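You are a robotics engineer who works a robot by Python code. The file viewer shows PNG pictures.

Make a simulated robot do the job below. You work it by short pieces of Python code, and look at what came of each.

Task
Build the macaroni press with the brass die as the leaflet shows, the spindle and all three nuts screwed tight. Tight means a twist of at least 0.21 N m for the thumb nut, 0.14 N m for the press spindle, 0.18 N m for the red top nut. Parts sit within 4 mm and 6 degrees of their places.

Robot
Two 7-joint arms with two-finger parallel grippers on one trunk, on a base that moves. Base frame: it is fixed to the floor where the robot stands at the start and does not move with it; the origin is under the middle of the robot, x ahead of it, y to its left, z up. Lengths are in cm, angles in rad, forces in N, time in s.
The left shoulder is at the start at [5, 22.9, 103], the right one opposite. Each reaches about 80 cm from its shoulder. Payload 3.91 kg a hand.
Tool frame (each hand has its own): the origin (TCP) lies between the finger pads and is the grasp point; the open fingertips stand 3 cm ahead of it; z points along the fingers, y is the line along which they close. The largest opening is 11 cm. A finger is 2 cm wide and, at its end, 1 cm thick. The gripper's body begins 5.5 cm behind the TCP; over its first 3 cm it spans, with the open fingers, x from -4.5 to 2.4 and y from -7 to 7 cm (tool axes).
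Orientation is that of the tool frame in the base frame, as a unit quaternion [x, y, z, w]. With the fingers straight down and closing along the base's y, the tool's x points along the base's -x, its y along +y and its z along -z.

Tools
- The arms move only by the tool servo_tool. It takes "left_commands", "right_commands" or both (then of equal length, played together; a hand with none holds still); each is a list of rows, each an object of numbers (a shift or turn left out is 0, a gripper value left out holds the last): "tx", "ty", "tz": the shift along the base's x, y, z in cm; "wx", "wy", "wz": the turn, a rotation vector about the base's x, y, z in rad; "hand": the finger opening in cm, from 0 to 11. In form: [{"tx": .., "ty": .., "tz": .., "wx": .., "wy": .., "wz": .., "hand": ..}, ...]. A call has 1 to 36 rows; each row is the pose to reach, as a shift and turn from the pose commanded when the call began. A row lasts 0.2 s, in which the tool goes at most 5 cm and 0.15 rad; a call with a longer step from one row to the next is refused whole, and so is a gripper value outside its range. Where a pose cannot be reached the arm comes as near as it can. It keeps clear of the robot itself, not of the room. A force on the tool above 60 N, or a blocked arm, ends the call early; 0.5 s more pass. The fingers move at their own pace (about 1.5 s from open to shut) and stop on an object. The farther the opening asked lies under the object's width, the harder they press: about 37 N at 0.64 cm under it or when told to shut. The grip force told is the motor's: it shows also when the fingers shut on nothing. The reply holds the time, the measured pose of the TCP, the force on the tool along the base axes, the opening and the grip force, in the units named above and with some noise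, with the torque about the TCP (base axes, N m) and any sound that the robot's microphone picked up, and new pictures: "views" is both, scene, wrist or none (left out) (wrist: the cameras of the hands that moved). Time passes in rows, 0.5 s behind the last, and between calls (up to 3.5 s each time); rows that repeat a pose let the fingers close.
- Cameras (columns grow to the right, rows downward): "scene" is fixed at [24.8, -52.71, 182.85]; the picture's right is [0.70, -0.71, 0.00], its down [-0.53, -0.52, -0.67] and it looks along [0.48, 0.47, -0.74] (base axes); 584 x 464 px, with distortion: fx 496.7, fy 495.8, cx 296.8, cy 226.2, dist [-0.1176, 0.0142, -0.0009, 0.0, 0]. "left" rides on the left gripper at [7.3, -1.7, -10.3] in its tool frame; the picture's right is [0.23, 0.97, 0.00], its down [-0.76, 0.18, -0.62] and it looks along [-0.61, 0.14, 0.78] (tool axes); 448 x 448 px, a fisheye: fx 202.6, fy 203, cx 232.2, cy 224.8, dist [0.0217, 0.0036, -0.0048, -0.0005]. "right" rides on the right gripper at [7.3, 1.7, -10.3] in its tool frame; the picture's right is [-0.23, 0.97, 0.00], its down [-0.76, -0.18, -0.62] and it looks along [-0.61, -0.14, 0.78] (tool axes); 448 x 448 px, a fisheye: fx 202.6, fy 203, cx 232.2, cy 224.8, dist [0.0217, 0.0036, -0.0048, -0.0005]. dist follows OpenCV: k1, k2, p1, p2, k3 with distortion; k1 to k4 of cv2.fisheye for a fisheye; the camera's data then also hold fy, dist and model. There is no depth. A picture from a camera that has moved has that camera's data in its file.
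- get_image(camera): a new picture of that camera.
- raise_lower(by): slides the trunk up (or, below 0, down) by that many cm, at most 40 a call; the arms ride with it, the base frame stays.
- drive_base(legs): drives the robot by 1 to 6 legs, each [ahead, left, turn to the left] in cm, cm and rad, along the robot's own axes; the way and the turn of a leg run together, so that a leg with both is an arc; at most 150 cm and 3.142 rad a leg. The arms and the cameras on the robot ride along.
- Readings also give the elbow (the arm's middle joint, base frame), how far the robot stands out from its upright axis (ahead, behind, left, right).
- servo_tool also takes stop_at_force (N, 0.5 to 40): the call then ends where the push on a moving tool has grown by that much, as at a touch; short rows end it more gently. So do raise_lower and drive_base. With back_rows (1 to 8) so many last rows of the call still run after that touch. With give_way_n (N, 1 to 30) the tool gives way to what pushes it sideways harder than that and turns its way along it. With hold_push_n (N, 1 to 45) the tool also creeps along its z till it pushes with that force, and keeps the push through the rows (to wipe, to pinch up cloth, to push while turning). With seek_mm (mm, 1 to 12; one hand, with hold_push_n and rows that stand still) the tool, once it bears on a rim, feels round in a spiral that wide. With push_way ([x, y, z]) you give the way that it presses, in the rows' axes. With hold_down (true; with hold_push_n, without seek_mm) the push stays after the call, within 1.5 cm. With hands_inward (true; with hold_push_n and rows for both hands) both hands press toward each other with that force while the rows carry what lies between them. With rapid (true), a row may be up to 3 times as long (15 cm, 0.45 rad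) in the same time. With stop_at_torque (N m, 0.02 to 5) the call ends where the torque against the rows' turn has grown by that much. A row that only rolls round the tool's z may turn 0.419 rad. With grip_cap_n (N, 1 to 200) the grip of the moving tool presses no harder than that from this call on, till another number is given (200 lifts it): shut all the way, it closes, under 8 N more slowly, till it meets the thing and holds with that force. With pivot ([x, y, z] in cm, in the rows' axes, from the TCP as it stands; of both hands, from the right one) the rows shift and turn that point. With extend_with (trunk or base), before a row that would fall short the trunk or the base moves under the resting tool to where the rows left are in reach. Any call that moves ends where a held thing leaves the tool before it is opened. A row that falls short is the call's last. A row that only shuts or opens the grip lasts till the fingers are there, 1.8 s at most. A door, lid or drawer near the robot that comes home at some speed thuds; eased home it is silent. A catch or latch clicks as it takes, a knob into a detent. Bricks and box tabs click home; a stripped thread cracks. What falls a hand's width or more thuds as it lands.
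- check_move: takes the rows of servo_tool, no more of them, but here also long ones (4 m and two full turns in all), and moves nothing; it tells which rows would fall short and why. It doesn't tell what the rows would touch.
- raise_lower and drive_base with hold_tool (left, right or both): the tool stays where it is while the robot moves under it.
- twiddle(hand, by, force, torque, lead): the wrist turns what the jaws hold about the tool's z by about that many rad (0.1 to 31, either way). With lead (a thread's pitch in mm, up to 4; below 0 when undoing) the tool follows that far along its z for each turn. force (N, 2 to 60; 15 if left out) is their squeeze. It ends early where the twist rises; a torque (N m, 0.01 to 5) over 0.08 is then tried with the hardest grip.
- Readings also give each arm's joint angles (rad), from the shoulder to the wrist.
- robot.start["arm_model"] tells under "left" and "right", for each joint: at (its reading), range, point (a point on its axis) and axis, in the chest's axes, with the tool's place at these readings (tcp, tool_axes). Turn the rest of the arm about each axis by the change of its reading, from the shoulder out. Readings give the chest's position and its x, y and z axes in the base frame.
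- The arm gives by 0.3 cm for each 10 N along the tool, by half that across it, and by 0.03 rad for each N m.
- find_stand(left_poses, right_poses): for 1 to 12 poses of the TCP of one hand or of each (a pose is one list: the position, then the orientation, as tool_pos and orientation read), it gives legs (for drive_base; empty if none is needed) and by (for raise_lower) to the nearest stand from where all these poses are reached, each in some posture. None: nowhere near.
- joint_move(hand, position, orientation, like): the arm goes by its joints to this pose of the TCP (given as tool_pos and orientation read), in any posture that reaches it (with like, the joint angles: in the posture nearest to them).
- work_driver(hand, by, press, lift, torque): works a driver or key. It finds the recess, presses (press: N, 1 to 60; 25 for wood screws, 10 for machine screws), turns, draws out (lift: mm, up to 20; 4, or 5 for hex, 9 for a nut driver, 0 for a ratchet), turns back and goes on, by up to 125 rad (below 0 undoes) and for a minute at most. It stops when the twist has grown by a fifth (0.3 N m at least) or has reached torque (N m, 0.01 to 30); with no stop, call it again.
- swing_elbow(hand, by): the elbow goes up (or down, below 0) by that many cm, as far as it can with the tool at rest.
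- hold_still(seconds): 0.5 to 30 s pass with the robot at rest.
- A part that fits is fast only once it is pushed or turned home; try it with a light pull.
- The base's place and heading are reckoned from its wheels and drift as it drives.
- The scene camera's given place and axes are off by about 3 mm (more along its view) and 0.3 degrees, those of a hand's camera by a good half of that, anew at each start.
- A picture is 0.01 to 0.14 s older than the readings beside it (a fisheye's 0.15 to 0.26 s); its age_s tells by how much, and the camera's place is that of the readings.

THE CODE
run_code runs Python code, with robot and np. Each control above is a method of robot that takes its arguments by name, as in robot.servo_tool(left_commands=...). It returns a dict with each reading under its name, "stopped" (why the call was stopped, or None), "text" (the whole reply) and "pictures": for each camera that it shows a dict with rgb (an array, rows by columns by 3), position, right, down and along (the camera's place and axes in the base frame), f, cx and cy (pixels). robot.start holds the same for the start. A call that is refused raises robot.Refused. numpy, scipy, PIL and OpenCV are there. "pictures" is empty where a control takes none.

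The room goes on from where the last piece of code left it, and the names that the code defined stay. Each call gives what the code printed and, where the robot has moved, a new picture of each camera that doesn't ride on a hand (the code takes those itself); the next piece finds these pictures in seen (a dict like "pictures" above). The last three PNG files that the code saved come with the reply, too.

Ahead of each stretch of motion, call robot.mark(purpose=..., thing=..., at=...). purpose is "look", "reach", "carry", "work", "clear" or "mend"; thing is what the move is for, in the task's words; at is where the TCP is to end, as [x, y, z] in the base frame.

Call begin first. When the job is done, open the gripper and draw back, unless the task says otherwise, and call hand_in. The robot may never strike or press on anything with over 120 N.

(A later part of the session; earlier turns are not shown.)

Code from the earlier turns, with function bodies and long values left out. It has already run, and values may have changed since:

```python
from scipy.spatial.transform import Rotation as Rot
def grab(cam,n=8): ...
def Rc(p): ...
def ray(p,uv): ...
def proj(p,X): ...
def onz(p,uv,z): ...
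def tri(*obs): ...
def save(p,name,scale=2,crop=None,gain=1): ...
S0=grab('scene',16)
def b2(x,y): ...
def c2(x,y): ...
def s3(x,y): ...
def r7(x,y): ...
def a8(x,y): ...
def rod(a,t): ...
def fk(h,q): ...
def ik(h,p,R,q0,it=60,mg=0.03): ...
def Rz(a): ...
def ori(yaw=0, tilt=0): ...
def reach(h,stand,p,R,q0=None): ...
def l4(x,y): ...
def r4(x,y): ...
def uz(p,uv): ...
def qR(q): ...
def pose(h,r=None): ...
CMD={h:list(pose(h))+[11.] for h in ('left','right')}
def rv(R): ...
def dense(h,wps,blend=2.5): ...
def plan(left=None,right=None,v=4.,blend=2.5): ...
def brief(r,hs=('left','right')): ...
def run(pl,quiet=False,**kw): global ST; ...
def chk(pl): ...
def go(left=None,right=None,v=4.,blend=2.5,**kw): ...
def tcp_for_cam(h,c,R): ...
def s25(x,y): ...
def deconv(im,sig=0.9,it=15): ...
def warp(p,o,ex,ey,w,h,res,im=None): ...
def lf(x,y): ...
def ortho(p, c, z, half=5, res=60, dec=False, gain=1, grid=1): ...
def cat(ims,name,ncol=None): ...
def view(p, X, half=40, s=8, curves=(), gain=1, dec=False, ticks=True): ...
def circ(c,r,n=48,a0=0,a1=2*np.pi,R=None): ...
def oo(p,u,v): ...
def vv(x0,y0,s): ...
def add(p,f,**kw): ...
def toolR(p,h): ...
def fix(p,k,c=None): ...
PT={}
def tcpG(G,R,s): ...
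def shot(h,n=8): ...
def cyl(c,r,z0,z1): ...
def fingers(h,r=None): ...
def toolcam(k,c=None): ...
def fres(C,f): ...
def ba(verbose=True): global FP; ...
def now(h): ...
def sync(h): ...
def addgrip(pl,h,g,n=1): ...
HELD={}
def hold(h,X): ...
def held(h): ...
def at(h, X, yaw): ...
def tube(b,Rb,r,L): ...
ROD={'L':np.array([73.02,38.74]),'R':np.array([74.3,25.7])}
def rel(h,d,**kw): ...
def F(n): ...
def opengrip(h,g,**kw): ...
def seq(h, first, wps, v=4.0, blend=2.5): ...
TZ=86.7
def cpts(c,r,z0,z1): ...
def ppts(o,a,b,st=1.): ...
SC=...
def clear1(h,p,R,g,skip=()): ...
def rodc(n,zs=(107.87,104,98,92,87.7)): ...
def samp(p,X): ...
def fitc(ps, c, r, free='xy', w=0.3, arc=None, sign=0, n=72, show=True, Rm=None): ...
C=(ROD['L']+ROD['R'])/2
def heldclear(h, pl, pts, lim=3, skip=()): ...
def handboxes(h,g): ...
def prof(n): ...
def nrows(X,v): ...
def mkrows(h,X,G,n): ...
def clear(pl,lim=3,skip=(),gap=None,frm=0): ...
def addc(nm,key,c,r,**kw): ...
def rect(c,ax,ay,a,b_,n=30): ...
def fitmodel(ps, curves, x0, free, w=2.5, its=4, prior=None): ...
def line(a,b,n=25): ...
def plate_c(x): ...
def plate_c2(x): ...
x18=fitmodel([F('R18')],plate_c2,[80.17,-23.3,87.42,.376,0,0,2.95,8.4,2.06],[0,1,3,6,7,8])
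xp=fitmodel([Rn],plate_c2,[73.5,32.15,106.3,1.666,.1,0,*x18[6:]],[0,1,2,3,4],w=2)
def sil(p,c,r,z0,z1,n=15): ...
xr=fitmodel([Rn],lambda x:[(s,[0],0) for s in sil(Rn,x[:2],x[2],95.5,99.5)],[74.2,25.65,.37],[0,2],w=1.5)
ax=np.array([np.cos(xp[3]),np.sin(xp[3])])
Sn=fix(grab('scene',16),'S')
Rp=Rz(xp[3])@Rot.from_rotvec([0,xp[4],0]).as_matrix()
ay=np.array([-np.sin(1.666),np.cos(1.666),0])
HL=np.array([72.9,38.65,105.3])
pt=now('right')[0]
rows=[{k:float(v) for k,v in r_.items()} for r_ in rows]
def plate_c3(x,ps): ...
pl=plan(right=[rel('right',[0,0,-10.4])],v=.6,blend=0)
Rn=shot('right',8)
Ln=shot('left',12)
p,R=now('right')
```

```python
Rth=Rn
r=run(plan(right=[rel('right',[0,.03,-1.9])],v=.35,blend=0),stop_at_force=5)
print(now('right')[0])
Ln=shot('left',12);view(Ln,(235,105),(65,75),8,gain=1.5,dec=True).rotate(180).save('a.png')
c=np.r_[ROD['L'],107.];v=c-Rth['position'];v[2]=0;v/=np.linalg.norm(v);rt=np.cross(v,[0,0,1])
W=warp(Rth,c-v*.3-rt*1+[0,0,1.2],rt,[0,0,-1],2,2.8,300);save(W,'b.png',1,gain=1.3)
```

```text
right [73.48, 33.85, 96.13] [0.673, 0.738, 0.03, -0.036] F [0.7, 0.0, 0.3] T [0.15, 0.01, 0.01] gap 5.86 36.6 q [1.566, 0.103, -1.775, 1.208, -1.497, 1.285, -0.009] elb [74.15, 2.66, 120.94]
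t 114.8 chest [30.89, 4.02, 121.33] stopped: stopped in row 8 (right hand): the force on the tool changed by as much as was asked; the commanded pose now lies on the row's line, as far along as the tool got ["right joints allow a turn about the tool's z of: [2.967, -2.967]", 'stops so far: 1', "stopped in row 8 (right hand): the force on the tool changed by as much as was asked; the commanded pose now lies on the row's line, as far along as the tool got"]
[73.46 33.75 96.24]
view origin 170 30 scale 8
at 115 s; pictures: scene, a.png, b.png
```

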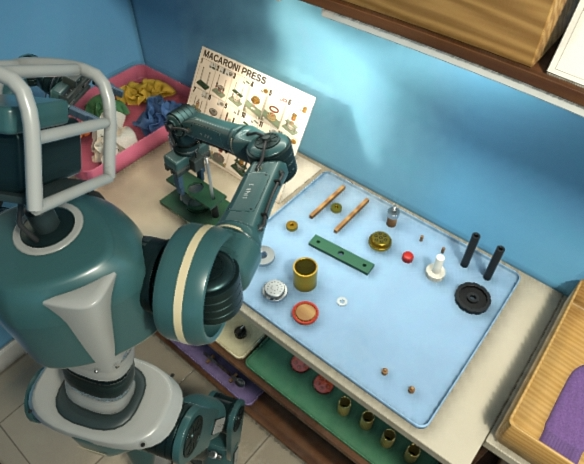

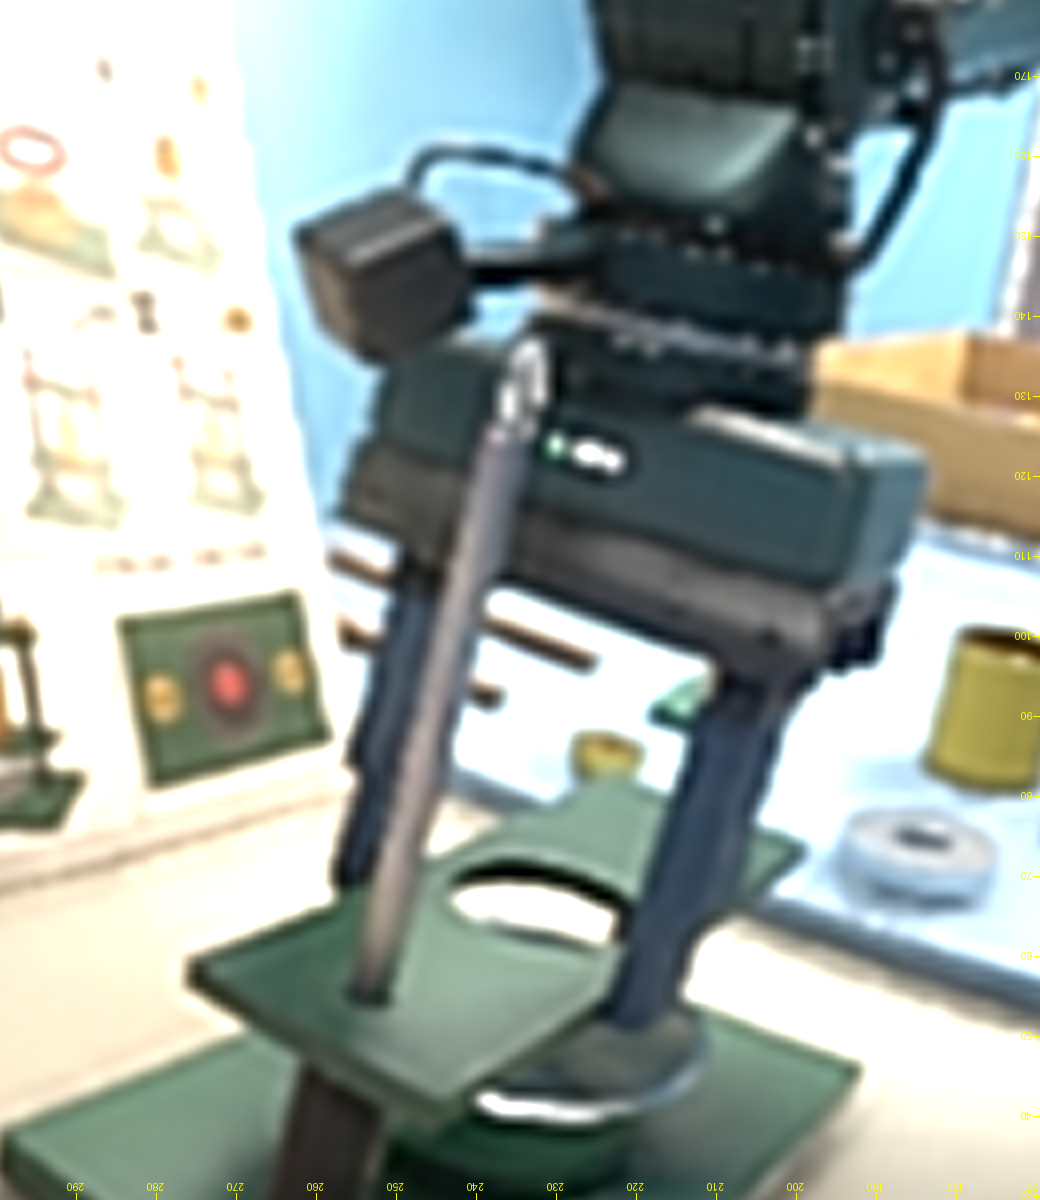

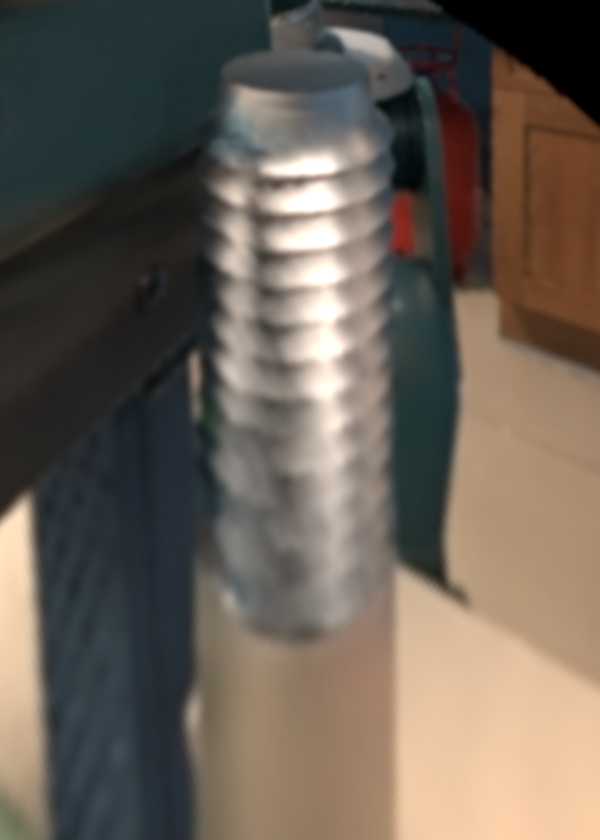

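```python
D=PT['die'][:2]
cv=[circ([*D,z],r_,60) for z,r_ in[(89.35,2.35),(88.2,2.35),(88.2,2.9),(87.4,2.9)]]
cat([view(F('R3'),PT['die'],30,12,cv,dec=True),view(F('R14'),(420,182),30,12,cv,dec=True),view(F('R13'),(30,238),30,12,cv,dec=True),view(F('R4'),(300,60),60,6,cv),view(F('R5'),(320,70),60,6,cv),view(F('R8'),(370,70),60,6,cv)],'a.png',3)
```

```text
view origin 233 64 scale 12
view origin 390 152 scale 12
view origin 0 208 scale 12
view origin 240 0 scale 6
view origin 260 10 scale 6
view origin 310 10 scale 6
at 115 s; pictures: none, as the robot has not moved
```

View /workdir/runs/start0/a.png

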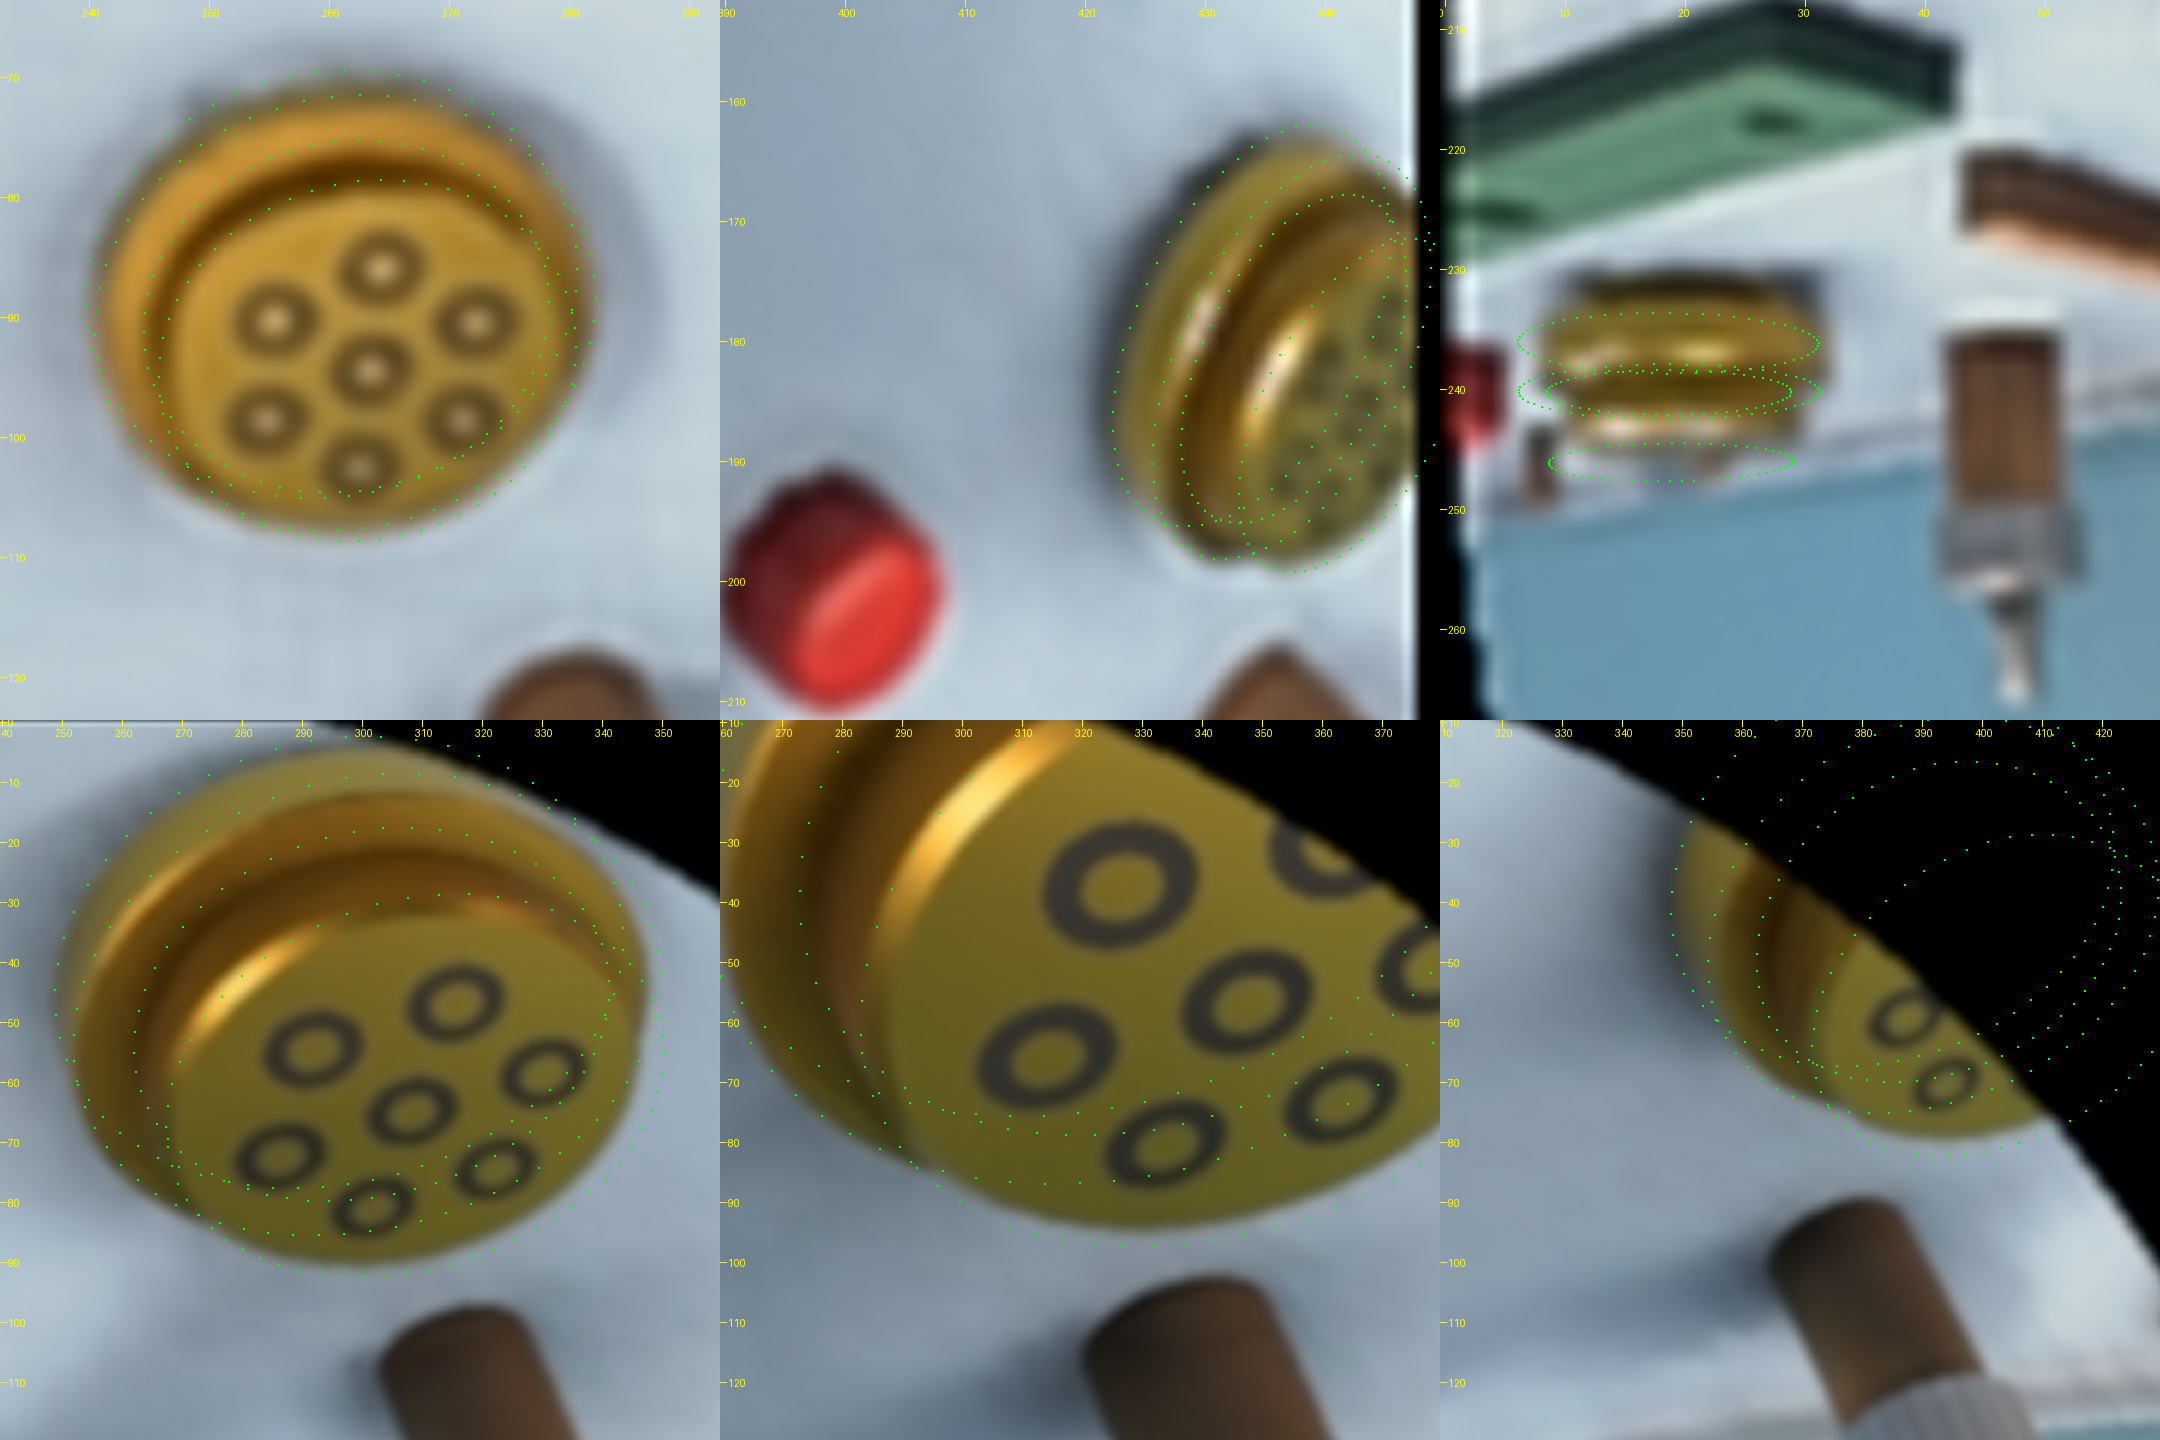

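```python
axr=np.array([np.cos(1.666),np.sin(1.666),0]);ayr=np.array([-axr[1],axr[0],0])
SC['plate']=ppts(np.r_[C,93.87]-8.45*axr-2.93*ayr,16.9*axr,5.86*ayr,.5)
SC['stick1']=ppts([93,-.9,87.6],[15.7,1.4,0],[0,.9,0],.5);SC['stick2']=ppts([92.3,7.2,87.6],[15.7,1.4,0],[0,.9,0],.5)
D=np.array([97.62,-10.52]);RD=ori(-2.4)
p=CMD['right'][0].copy()
pl=seq('right',7.4,[(p+[0,0,19],None),([82,14,114],ori(-1.9)),([*D,103],RD),([*D,96],RD,7.8)],v=4.5,blend=2)
clear(pl,3,frm=3);chk(pl)
```

```text
right clearances {'rodL': (2.6, 'body', 4), 'rodR': (2.8, 'motor', 4)}
21 rows: every row is in reach
at 115 s; pictures: scene
```

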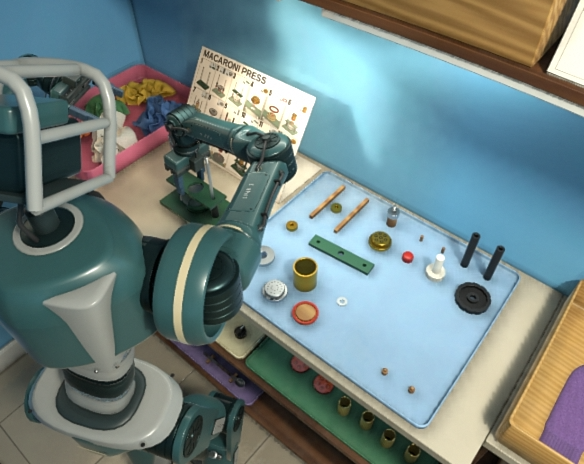

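```python
robot.mark(purpose='reach',thing='brass die',at=[97.6,-10.5,90.5])
r=run(pl)
Rn=shot('right');Ln=shot('left',12);print(Rn['name'],Ln['name'],now('right')[0]-CMD['right'][0])
view(Ln,(235,55),(55,40),12,[rect(np.r_[C,93.87],axr,ayr,8.43,2.92,60),circ([*C,93.87],2.06)],gain=1.5,dec=True).rotate(180).save('a.png')
a=fitc(Rn,[*D,89.3],2.22,'xyr',w=.2,arc=[(100,260)]);a2=fitc(Rn,[*D,89.3],.42,'xyr',w=.12,sign=1)
cv=[circ([*D,z],r_,60) for z,r_ in[(89.3,2.22),(88.15,2.85),(87.4,2.85)]]
view(Rn,(224,150),(150,110),5,cv).save('b.png')
```

```text
right [97.61, -10.48, 95.87] [0.931, 0.364, 0.0, 0.0] F [-0.6, 1.0, 0.9] T [0.0, 0.01, -0.01] gap 7.87 0.0 q [1.62, 1.145, -1.854, 1.316, -1.489, 1.346, -0.028] elb [74.01, -28.4, 121.34]
t 119.7 chest [30.82, 4.03, 121.44] stopped: None ["right joints allow a turn about the tool's z of: [2.967, -2.967]", 'stops so far: 1']
R27 L19 [-0.06 -0.15  0.16]
view origin 180 15 scale 12
circle [98.139, -10.309, 89.3, 2.698] n 32 mad 0.023
circle [97.758, -10.5, 89.3, 0.428] n 72 mad 0.012
view origin 74 40 scale 5
at 120 s; pictures: scene, a.png, b.png
```

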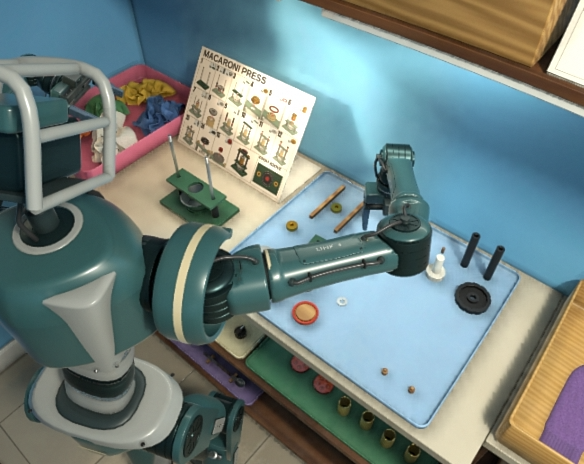

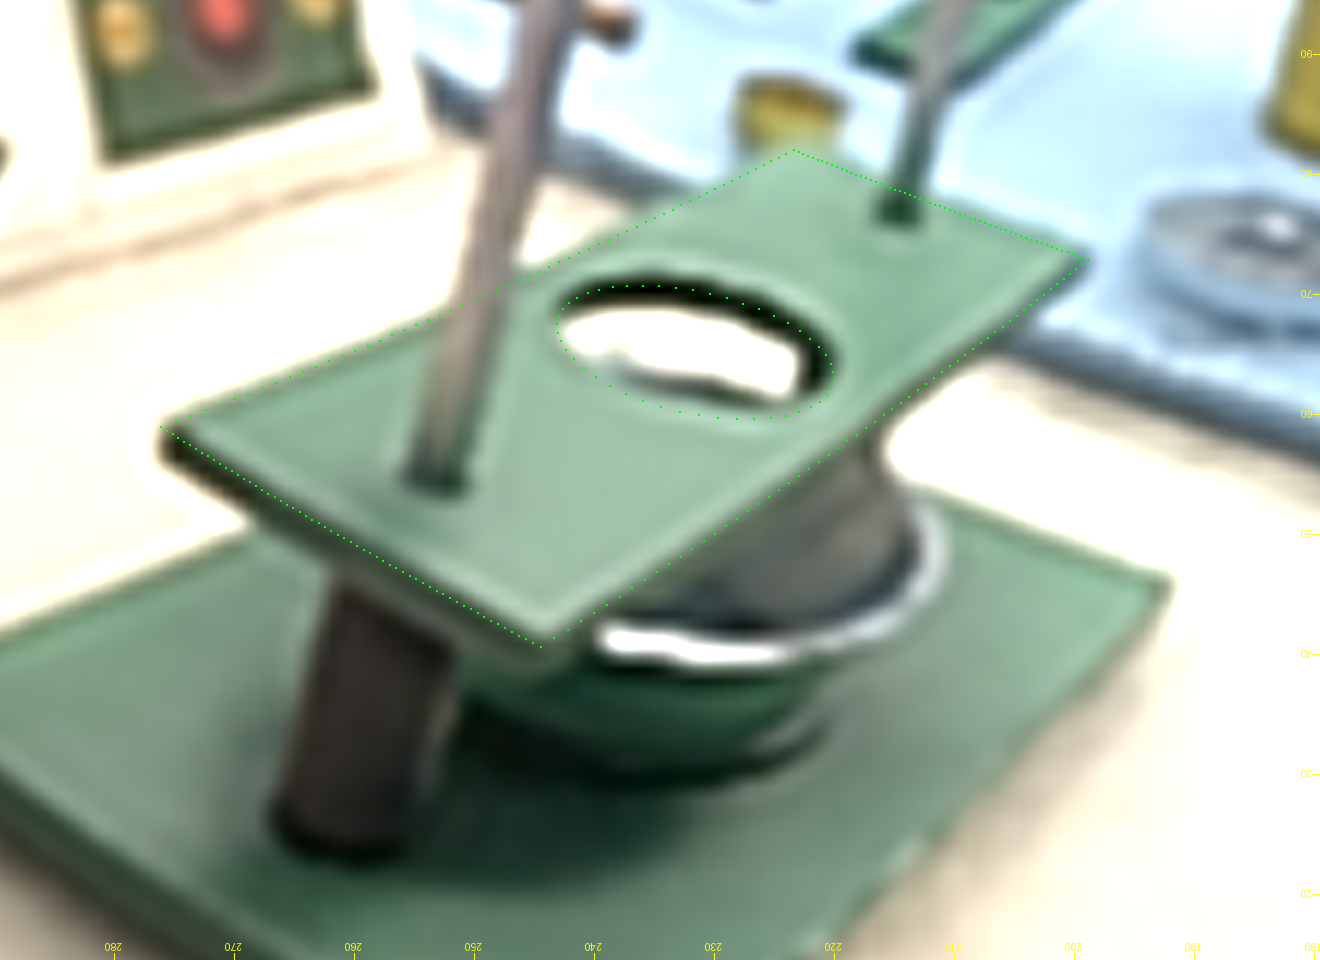

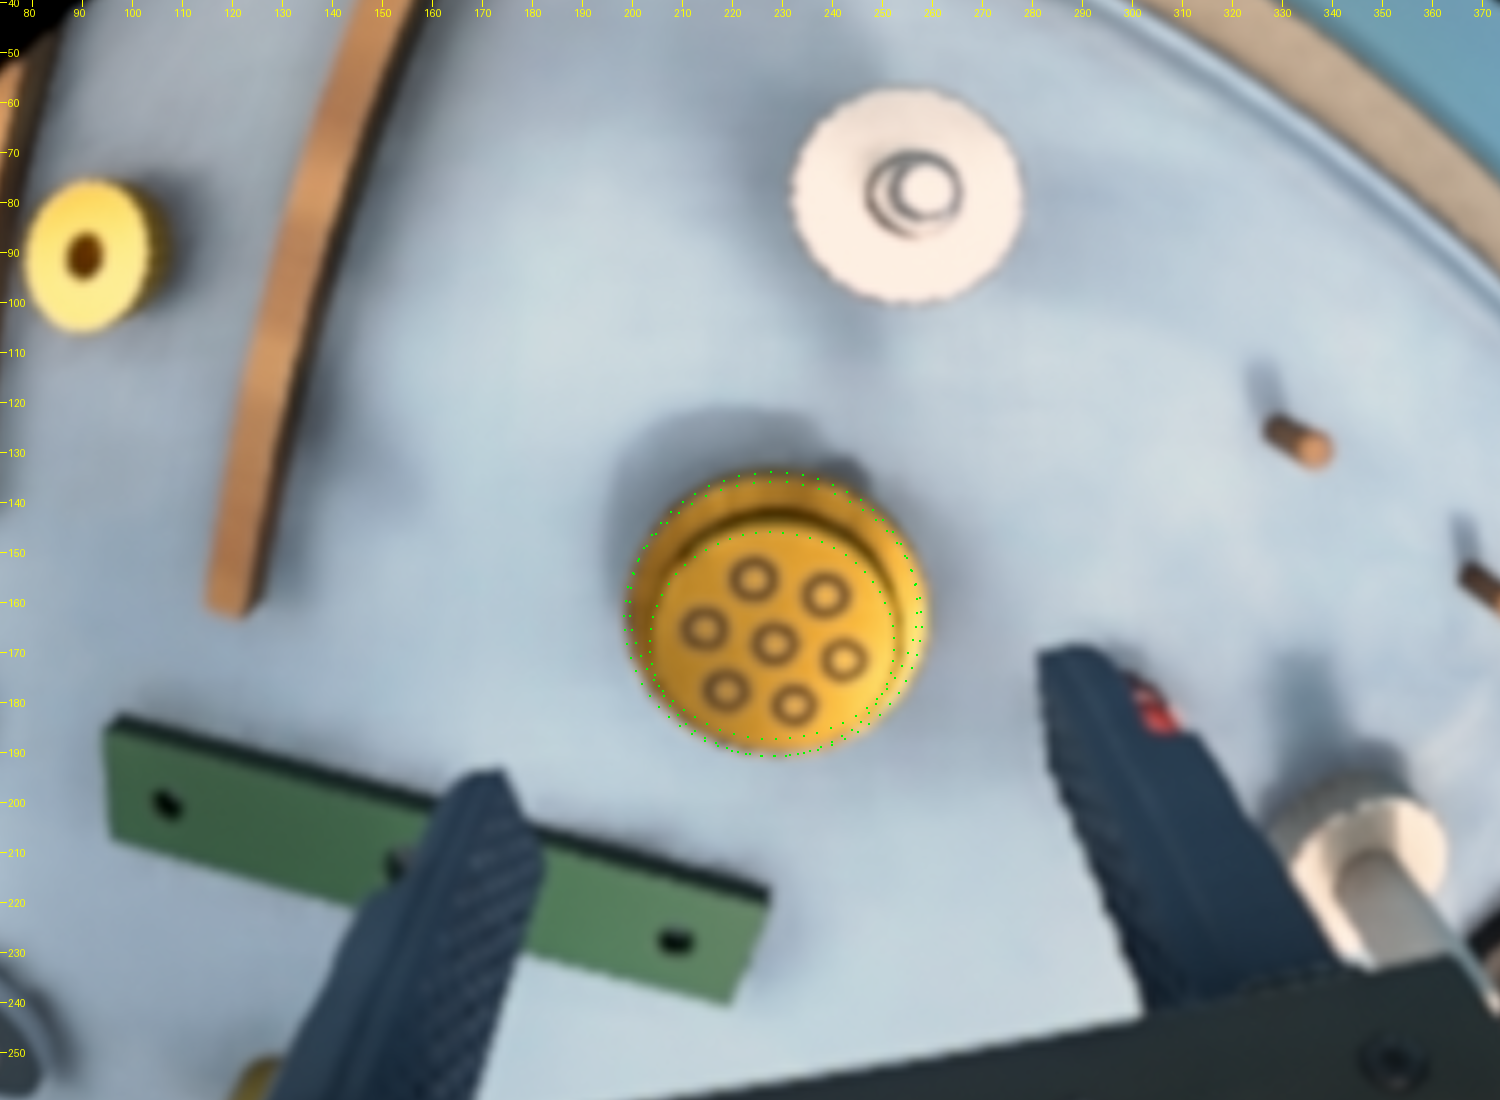

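```python
sync('right');D=np.array([97.73,-10.52])
r=run(addgrip(plan(right=[([*D,90.6],RD,7.2)],v=2),'right',0),grip_cap_n=25)
assert 5.4<r['right_finger_gap']<6
Rn=shot('right');pz=now('right')[0];print(pz,CMD['right'][0])
a2=fitc(Rn,[*D,89.3+pz[2]-90.55],.42,'xyr',w=.14,sign=1);a3=fitc(Rn,[*D,88.15+pz[2]-90.55],2.85,'xyr',w=.2,arc=[(-60,60)])
hold('right',[*a2[:2],TZ+pz[2]-90.55]);del SC['die'];print(HELD['right'][0])
Y=-2.19+2.4;p0=CMD['right'][0]
pl=plan(right=[(p0+[0,0,9],None),at('right',[84,12,109],.1),at('right',[*C,112],Y),at('right',[*C,104],Y),at('right',[*C,96],Y)],blend=2)
m=clear(pl,3,gap=5.8,frm=1);heldclear('right',pl,cpts([0,0],2.85,0,2.6));chk(pl)
```

```text
right [97.77, -10.32, 90.6] [0.933, 0.36, 0.0, 0.004] F [0.6, 0.0, 0.5] T [0.0, 0.0, -0.04] gap 5.73 21.5 q [1.499, 1.094, -1.864, 1.25, -1.492, 1.223, -0.031] elb [74.78, -26.52, 119.62]
t 122.1 chest [30.83, 4.04, 121.44] stopped: None ["right joints allow a turn about the tool's z of: [2.967, -2.967]", 'stops so far: 1']
[ 97.64 -10.45  90.67] [ 97.73 -10.52  90.6 ]
circle [97.68, -10.45, 89.422, 0.417] n 72 mad 0.008
circle [98.267, -10.005, 88.272, 2.35] n 24 mad 0.019
[0.04 0.02 3.85]
right clearances {'rodR': (2.0, 'motor', 21), 'rodL': (2.2, 'body', 22)}
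held clearances {'table': (0.8, 1), 'rodR': (3.0, 15), 'plate': (2.1, 22)}
22 rows: every row is in reach
at 122 s; pictures: scene
```

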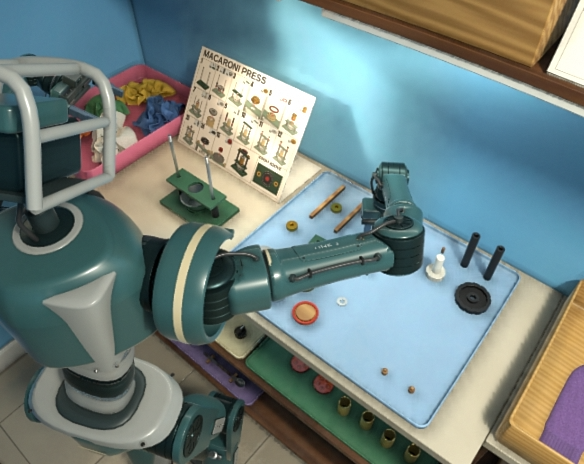

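```python
robot.mark(purpose='carry',thing='brass die',at=[73.6,32.2,97.0])
r=run(pl)
Rn=shot('right');Ln=shot('left',12);print(Rn['name'],Ln['name'],now('right')[0]-CMD['right'][0])
b,Rb=held('right');print(b,np.degrees(rv(Rb)))
cvp=[rect(np.r_[C,93.87],axr,ayr,8.43,2.92,60),circ([*C,93.87],2.06)]+[circ([*ROD[n],93.87],.48,20) for n in'LR']
cvd=[circ(b+[0,0,z],r_,60) for z,r_ in[(0,2),(.7,2.85),(1.45,2.85),(2.6,2.22)]]
view(Ln,(230,75),(45,35),14,cvp+cvd,gain=1.5,dec=True).rotate(180).save('a.png')
view(Rn,(225,175),(110,85),7,cvp+cvd[2:],gain=1.5).save('b.png')
```

```text
right [73.53, 32.5, 99.74] [0.891, 0.453, 0.001, 0.003] F [-0.4, 0.1, -2.6] T [0.0, 0.02, -0.02] gap 5.73 21.7 q [1.649, 0.094, -1.784, 1.22, -1.431, 1.41, 0.723] elb [74.0, 3.18, 123.32]
t 126.9 chest [30.86, 4.13, 121.35] stopped: None ["right joints allow a turn about the tool's z of: [2.269, -3.665]", 'stops so far: 1']
R29 L20 [-0.19  0.08 -0.11]
[73.4  32.24 95.89] [-0.01 -0.06 11.64]
view origin 185 40 scale 14
view origin 115 90 scale 7
at 127 s; pictures: scene, a.png, b.png
```

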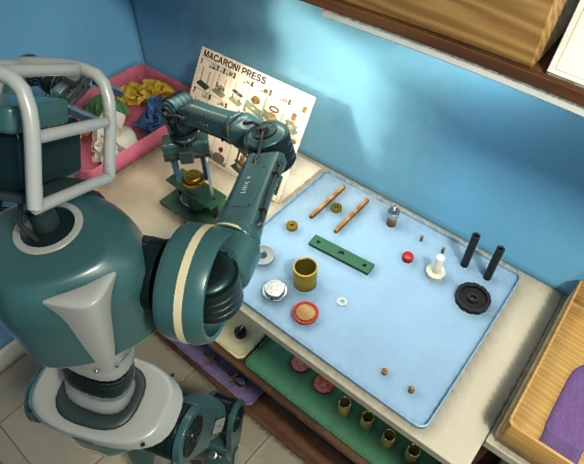

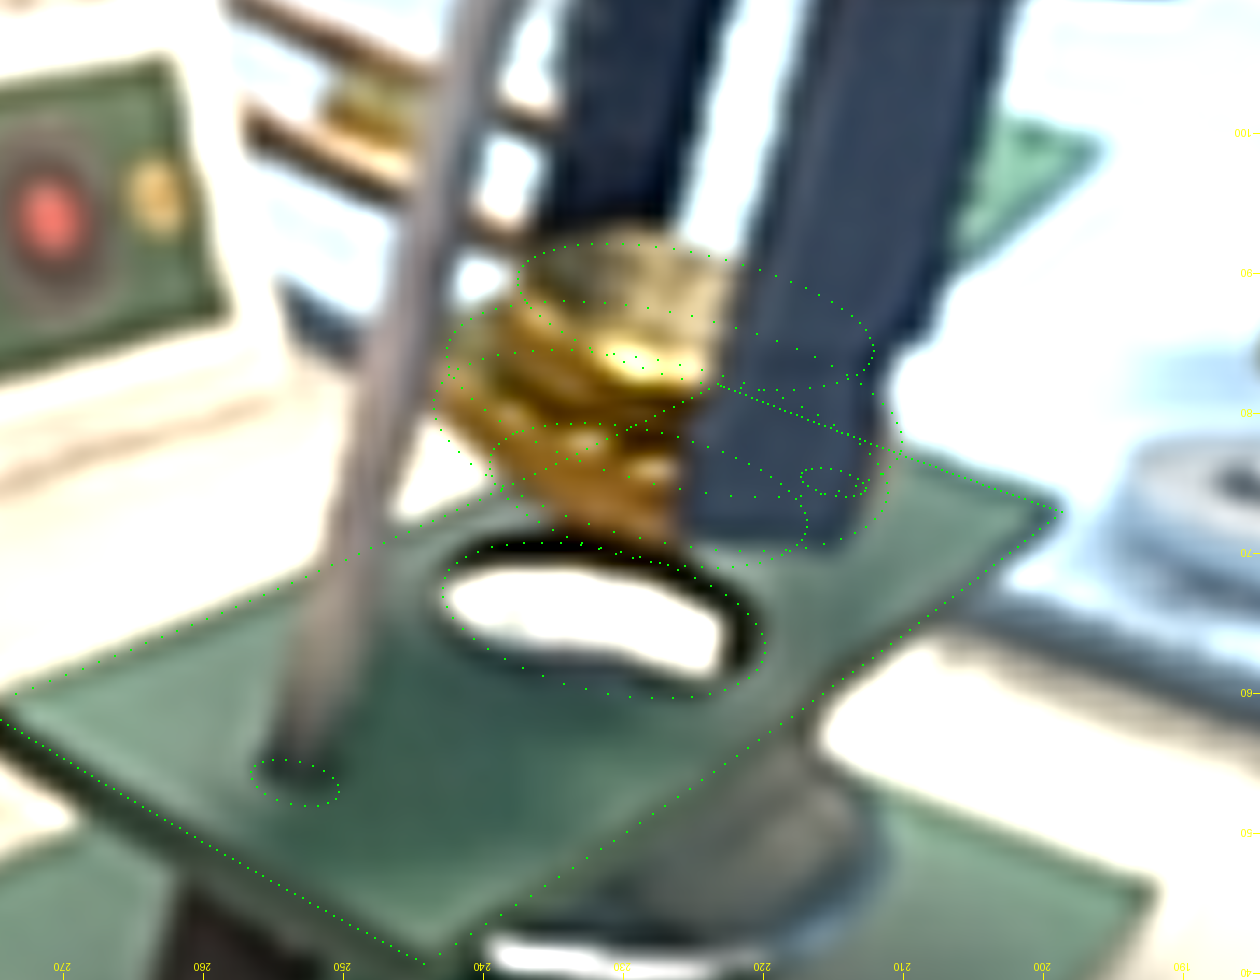

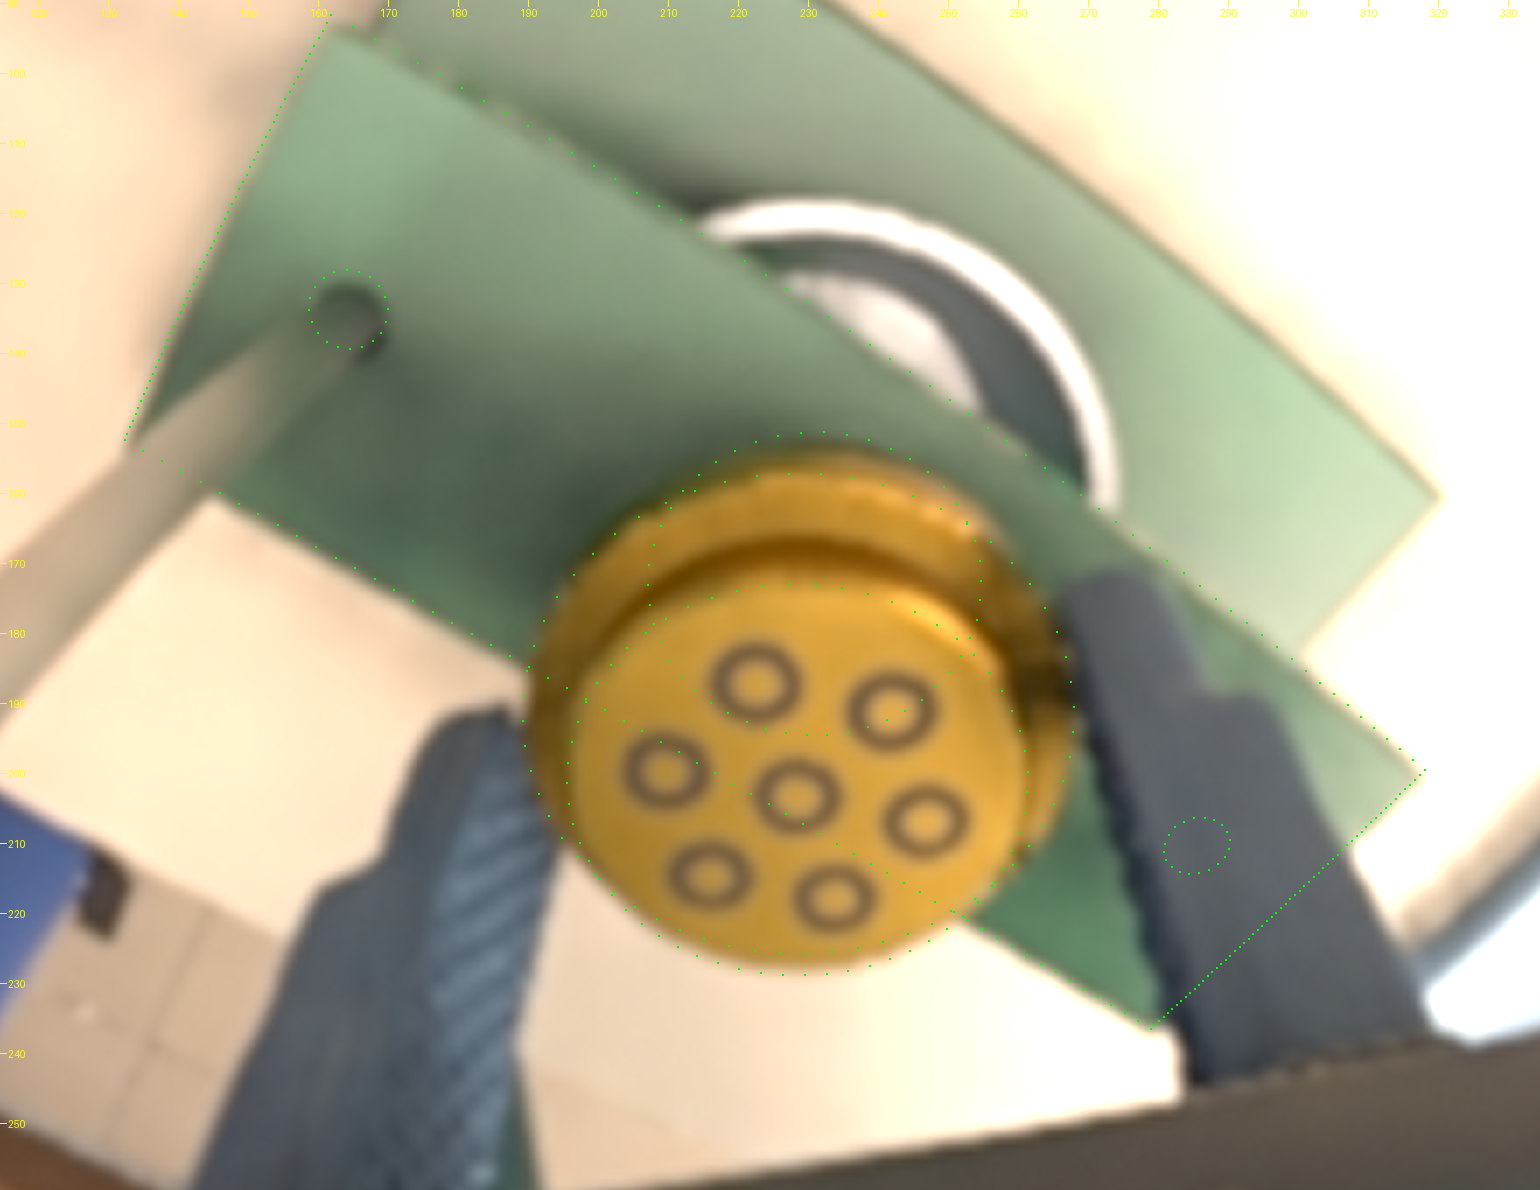

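```python
def platefit(p,free=(0,1,2,3),segs=None,z=93.87):
    segs=segs or [((8.43,2.7),(8.43,-2.7)),((8.2,-2.92),(1,-2.92)),((1,-2.92),(-2.5,-2.92)),((-6.5,-2.92),(-8.2,-2.92)),((6.5,2.92),(3,2.92)),((-5.5,2.92),(-8,2.92)),((-8.43,-2.7),(-8.43,-1.3))]
    def cs(x):
        R=Rz(x[3]);return [(x[:3]+line([*a,0],[*b_,0],16)@R.T,[0],0) for a,b_ in segs]
    x=fitmodel([p],cs,[*C,z,1.666],free,w=2.5);print('plate',np.round(x,3).tolist());return x
xp=platefit(Rn);xp2=platefit(Rn,(0,1,3))
a2=fitc(Rn,b+[0,0,2.6],.42,'xyr',w=.14,sign=1)
xl=platefit(Ln,(0,1,2),[((8.43,2.7),(8.43,-2.7)),((8,2.92),(-4,2.92)),((8,-2.92),(4,-2.92)),((-8.43,2.7),(-8.43,1))])
```

```text
fit [(16, 0.07, 0.22), (16, -0.68, 1.05), (16, -0.99, 1.05), (16, 0.0, 0.1), (16, 0.06, 0.1), (16, 0.1, 0.1), (16, 0.11, 0.11)]
plate [73.58, 32.108, 93.988, 1.67]
fit [(16, -0.09, 0.12), (16, -1.09, 1.09), (16, -1.03, 1.03), (16, -0.08, 0.08), (16, 0.01, 0.1), (16, 0.44, 0.44), (16, -0.85, 0.85)]
plate [73.528, 32.116, 93.87, 1.673]
circle [73.402, 32.247, 98.487, 0.419] n 72 mad 0.007
fit [(16, 0.01, 0.1), (16, 0.97, 0.97), (16, 0.03, 0.03), (16, -0.01, 0.1)]
plate [73.358, 32.441, 94.222, 1.666]
at 127 s; pictures: none, as the robot has not moved
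```

```python
r=run(plan(right=[rel('right',[.17,-.11,-1]),rel('right',[.17,-.11,-3.1])],v=.5,blend=0),stop_at_force=6)
print(held('right')[0],CMD['right'][0])
Ln=shot('left',12);b=np.r_[C,93.17]
cvd=[circ(b+[0,0,z],r_,60) for z,r_ in[(.7,2.85),(1.45,2.85),(2.6,2.22)]]
view(Ln,(230,68),(35,25),18,cvd,gain=1.5,dec=True).rotate(180).save('a.png')
```

```text
right [73.65, 32.29, 97.31] [0.891, 0.453, 0.001, 0.003] F [0.2, 0.2, -3.2] T [0.01, 0.0, -0.01] gap 5.73 22.1 q [1.609, 0.096, -1.805, 1.215, -1.459, 1.374, 0.719] elb [73.95, 2.79, 121.99]
t 129.1 chest [30.84, 4.11, 121.34] stopped: stopped in row 8 (right hand): the force on the tool changed by as much as was asked; the commanded pose now lies on the row's line, as far along as the tool got ["right joints allow a turn about the tool's z of: [2.269, -3.665]", 'stops so far: 1', "stopped in row 8 (right hand): the force on the tool changed by as much as was asked; the commanded pose now lies on the row's line, as far along as the tool got"]
[73.68 32.07 93.47] [73.65 32.29 97.31]
view origin 195 43 scale 18
at 129 s; pictures: scene, a.png
```

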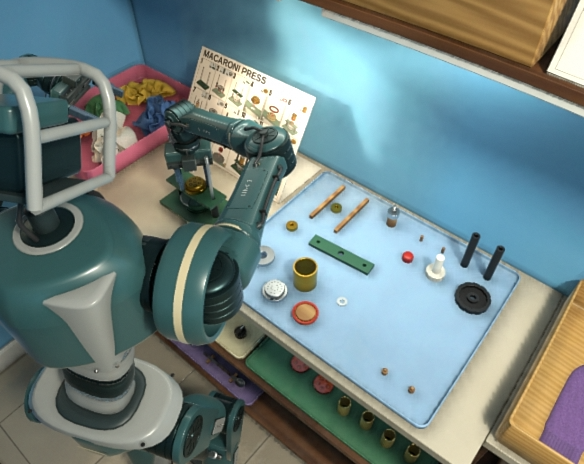

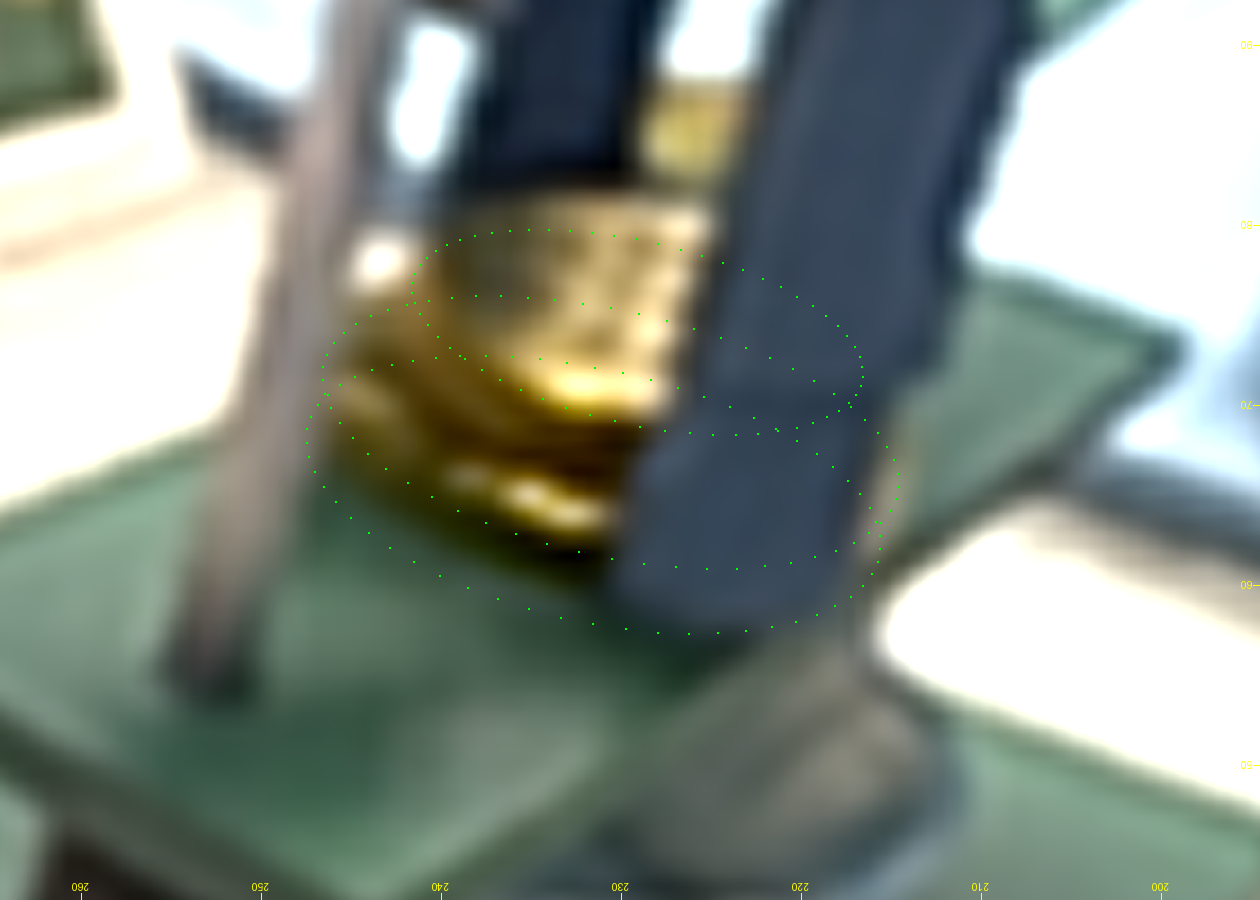

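```python
Sf=fix(S0,'S');E=PT['seal'][:2];B=PT['bar'][:2]
cv=[circ([*E,z],r_,60) for z,r_ in[(87.85,2.25),(87.5,2.95)]]+[circ([*B,z],r_,60) for z,r_ in[(92.87,2.75),(92.87,2.35),(86.7,2.75)]]
cat([view(F('R17'),(105,210),(60,45),8,cv,dec=True),view(F('R18'),(75,245),(60,45),8,cv,dec=True),view(F('L11'),(165,90),(30,22),16,cv,dec=True),view(Sf,(300,297),(45,34),10,cv,dec=True)],'a.png',2)
```

```text
view origin 45 165 scale 8
view origin 15 200 scale 8
view origin 135 68 scale 16
view origin 255 263 scale 10
at 129 s; pictures: a.png
```

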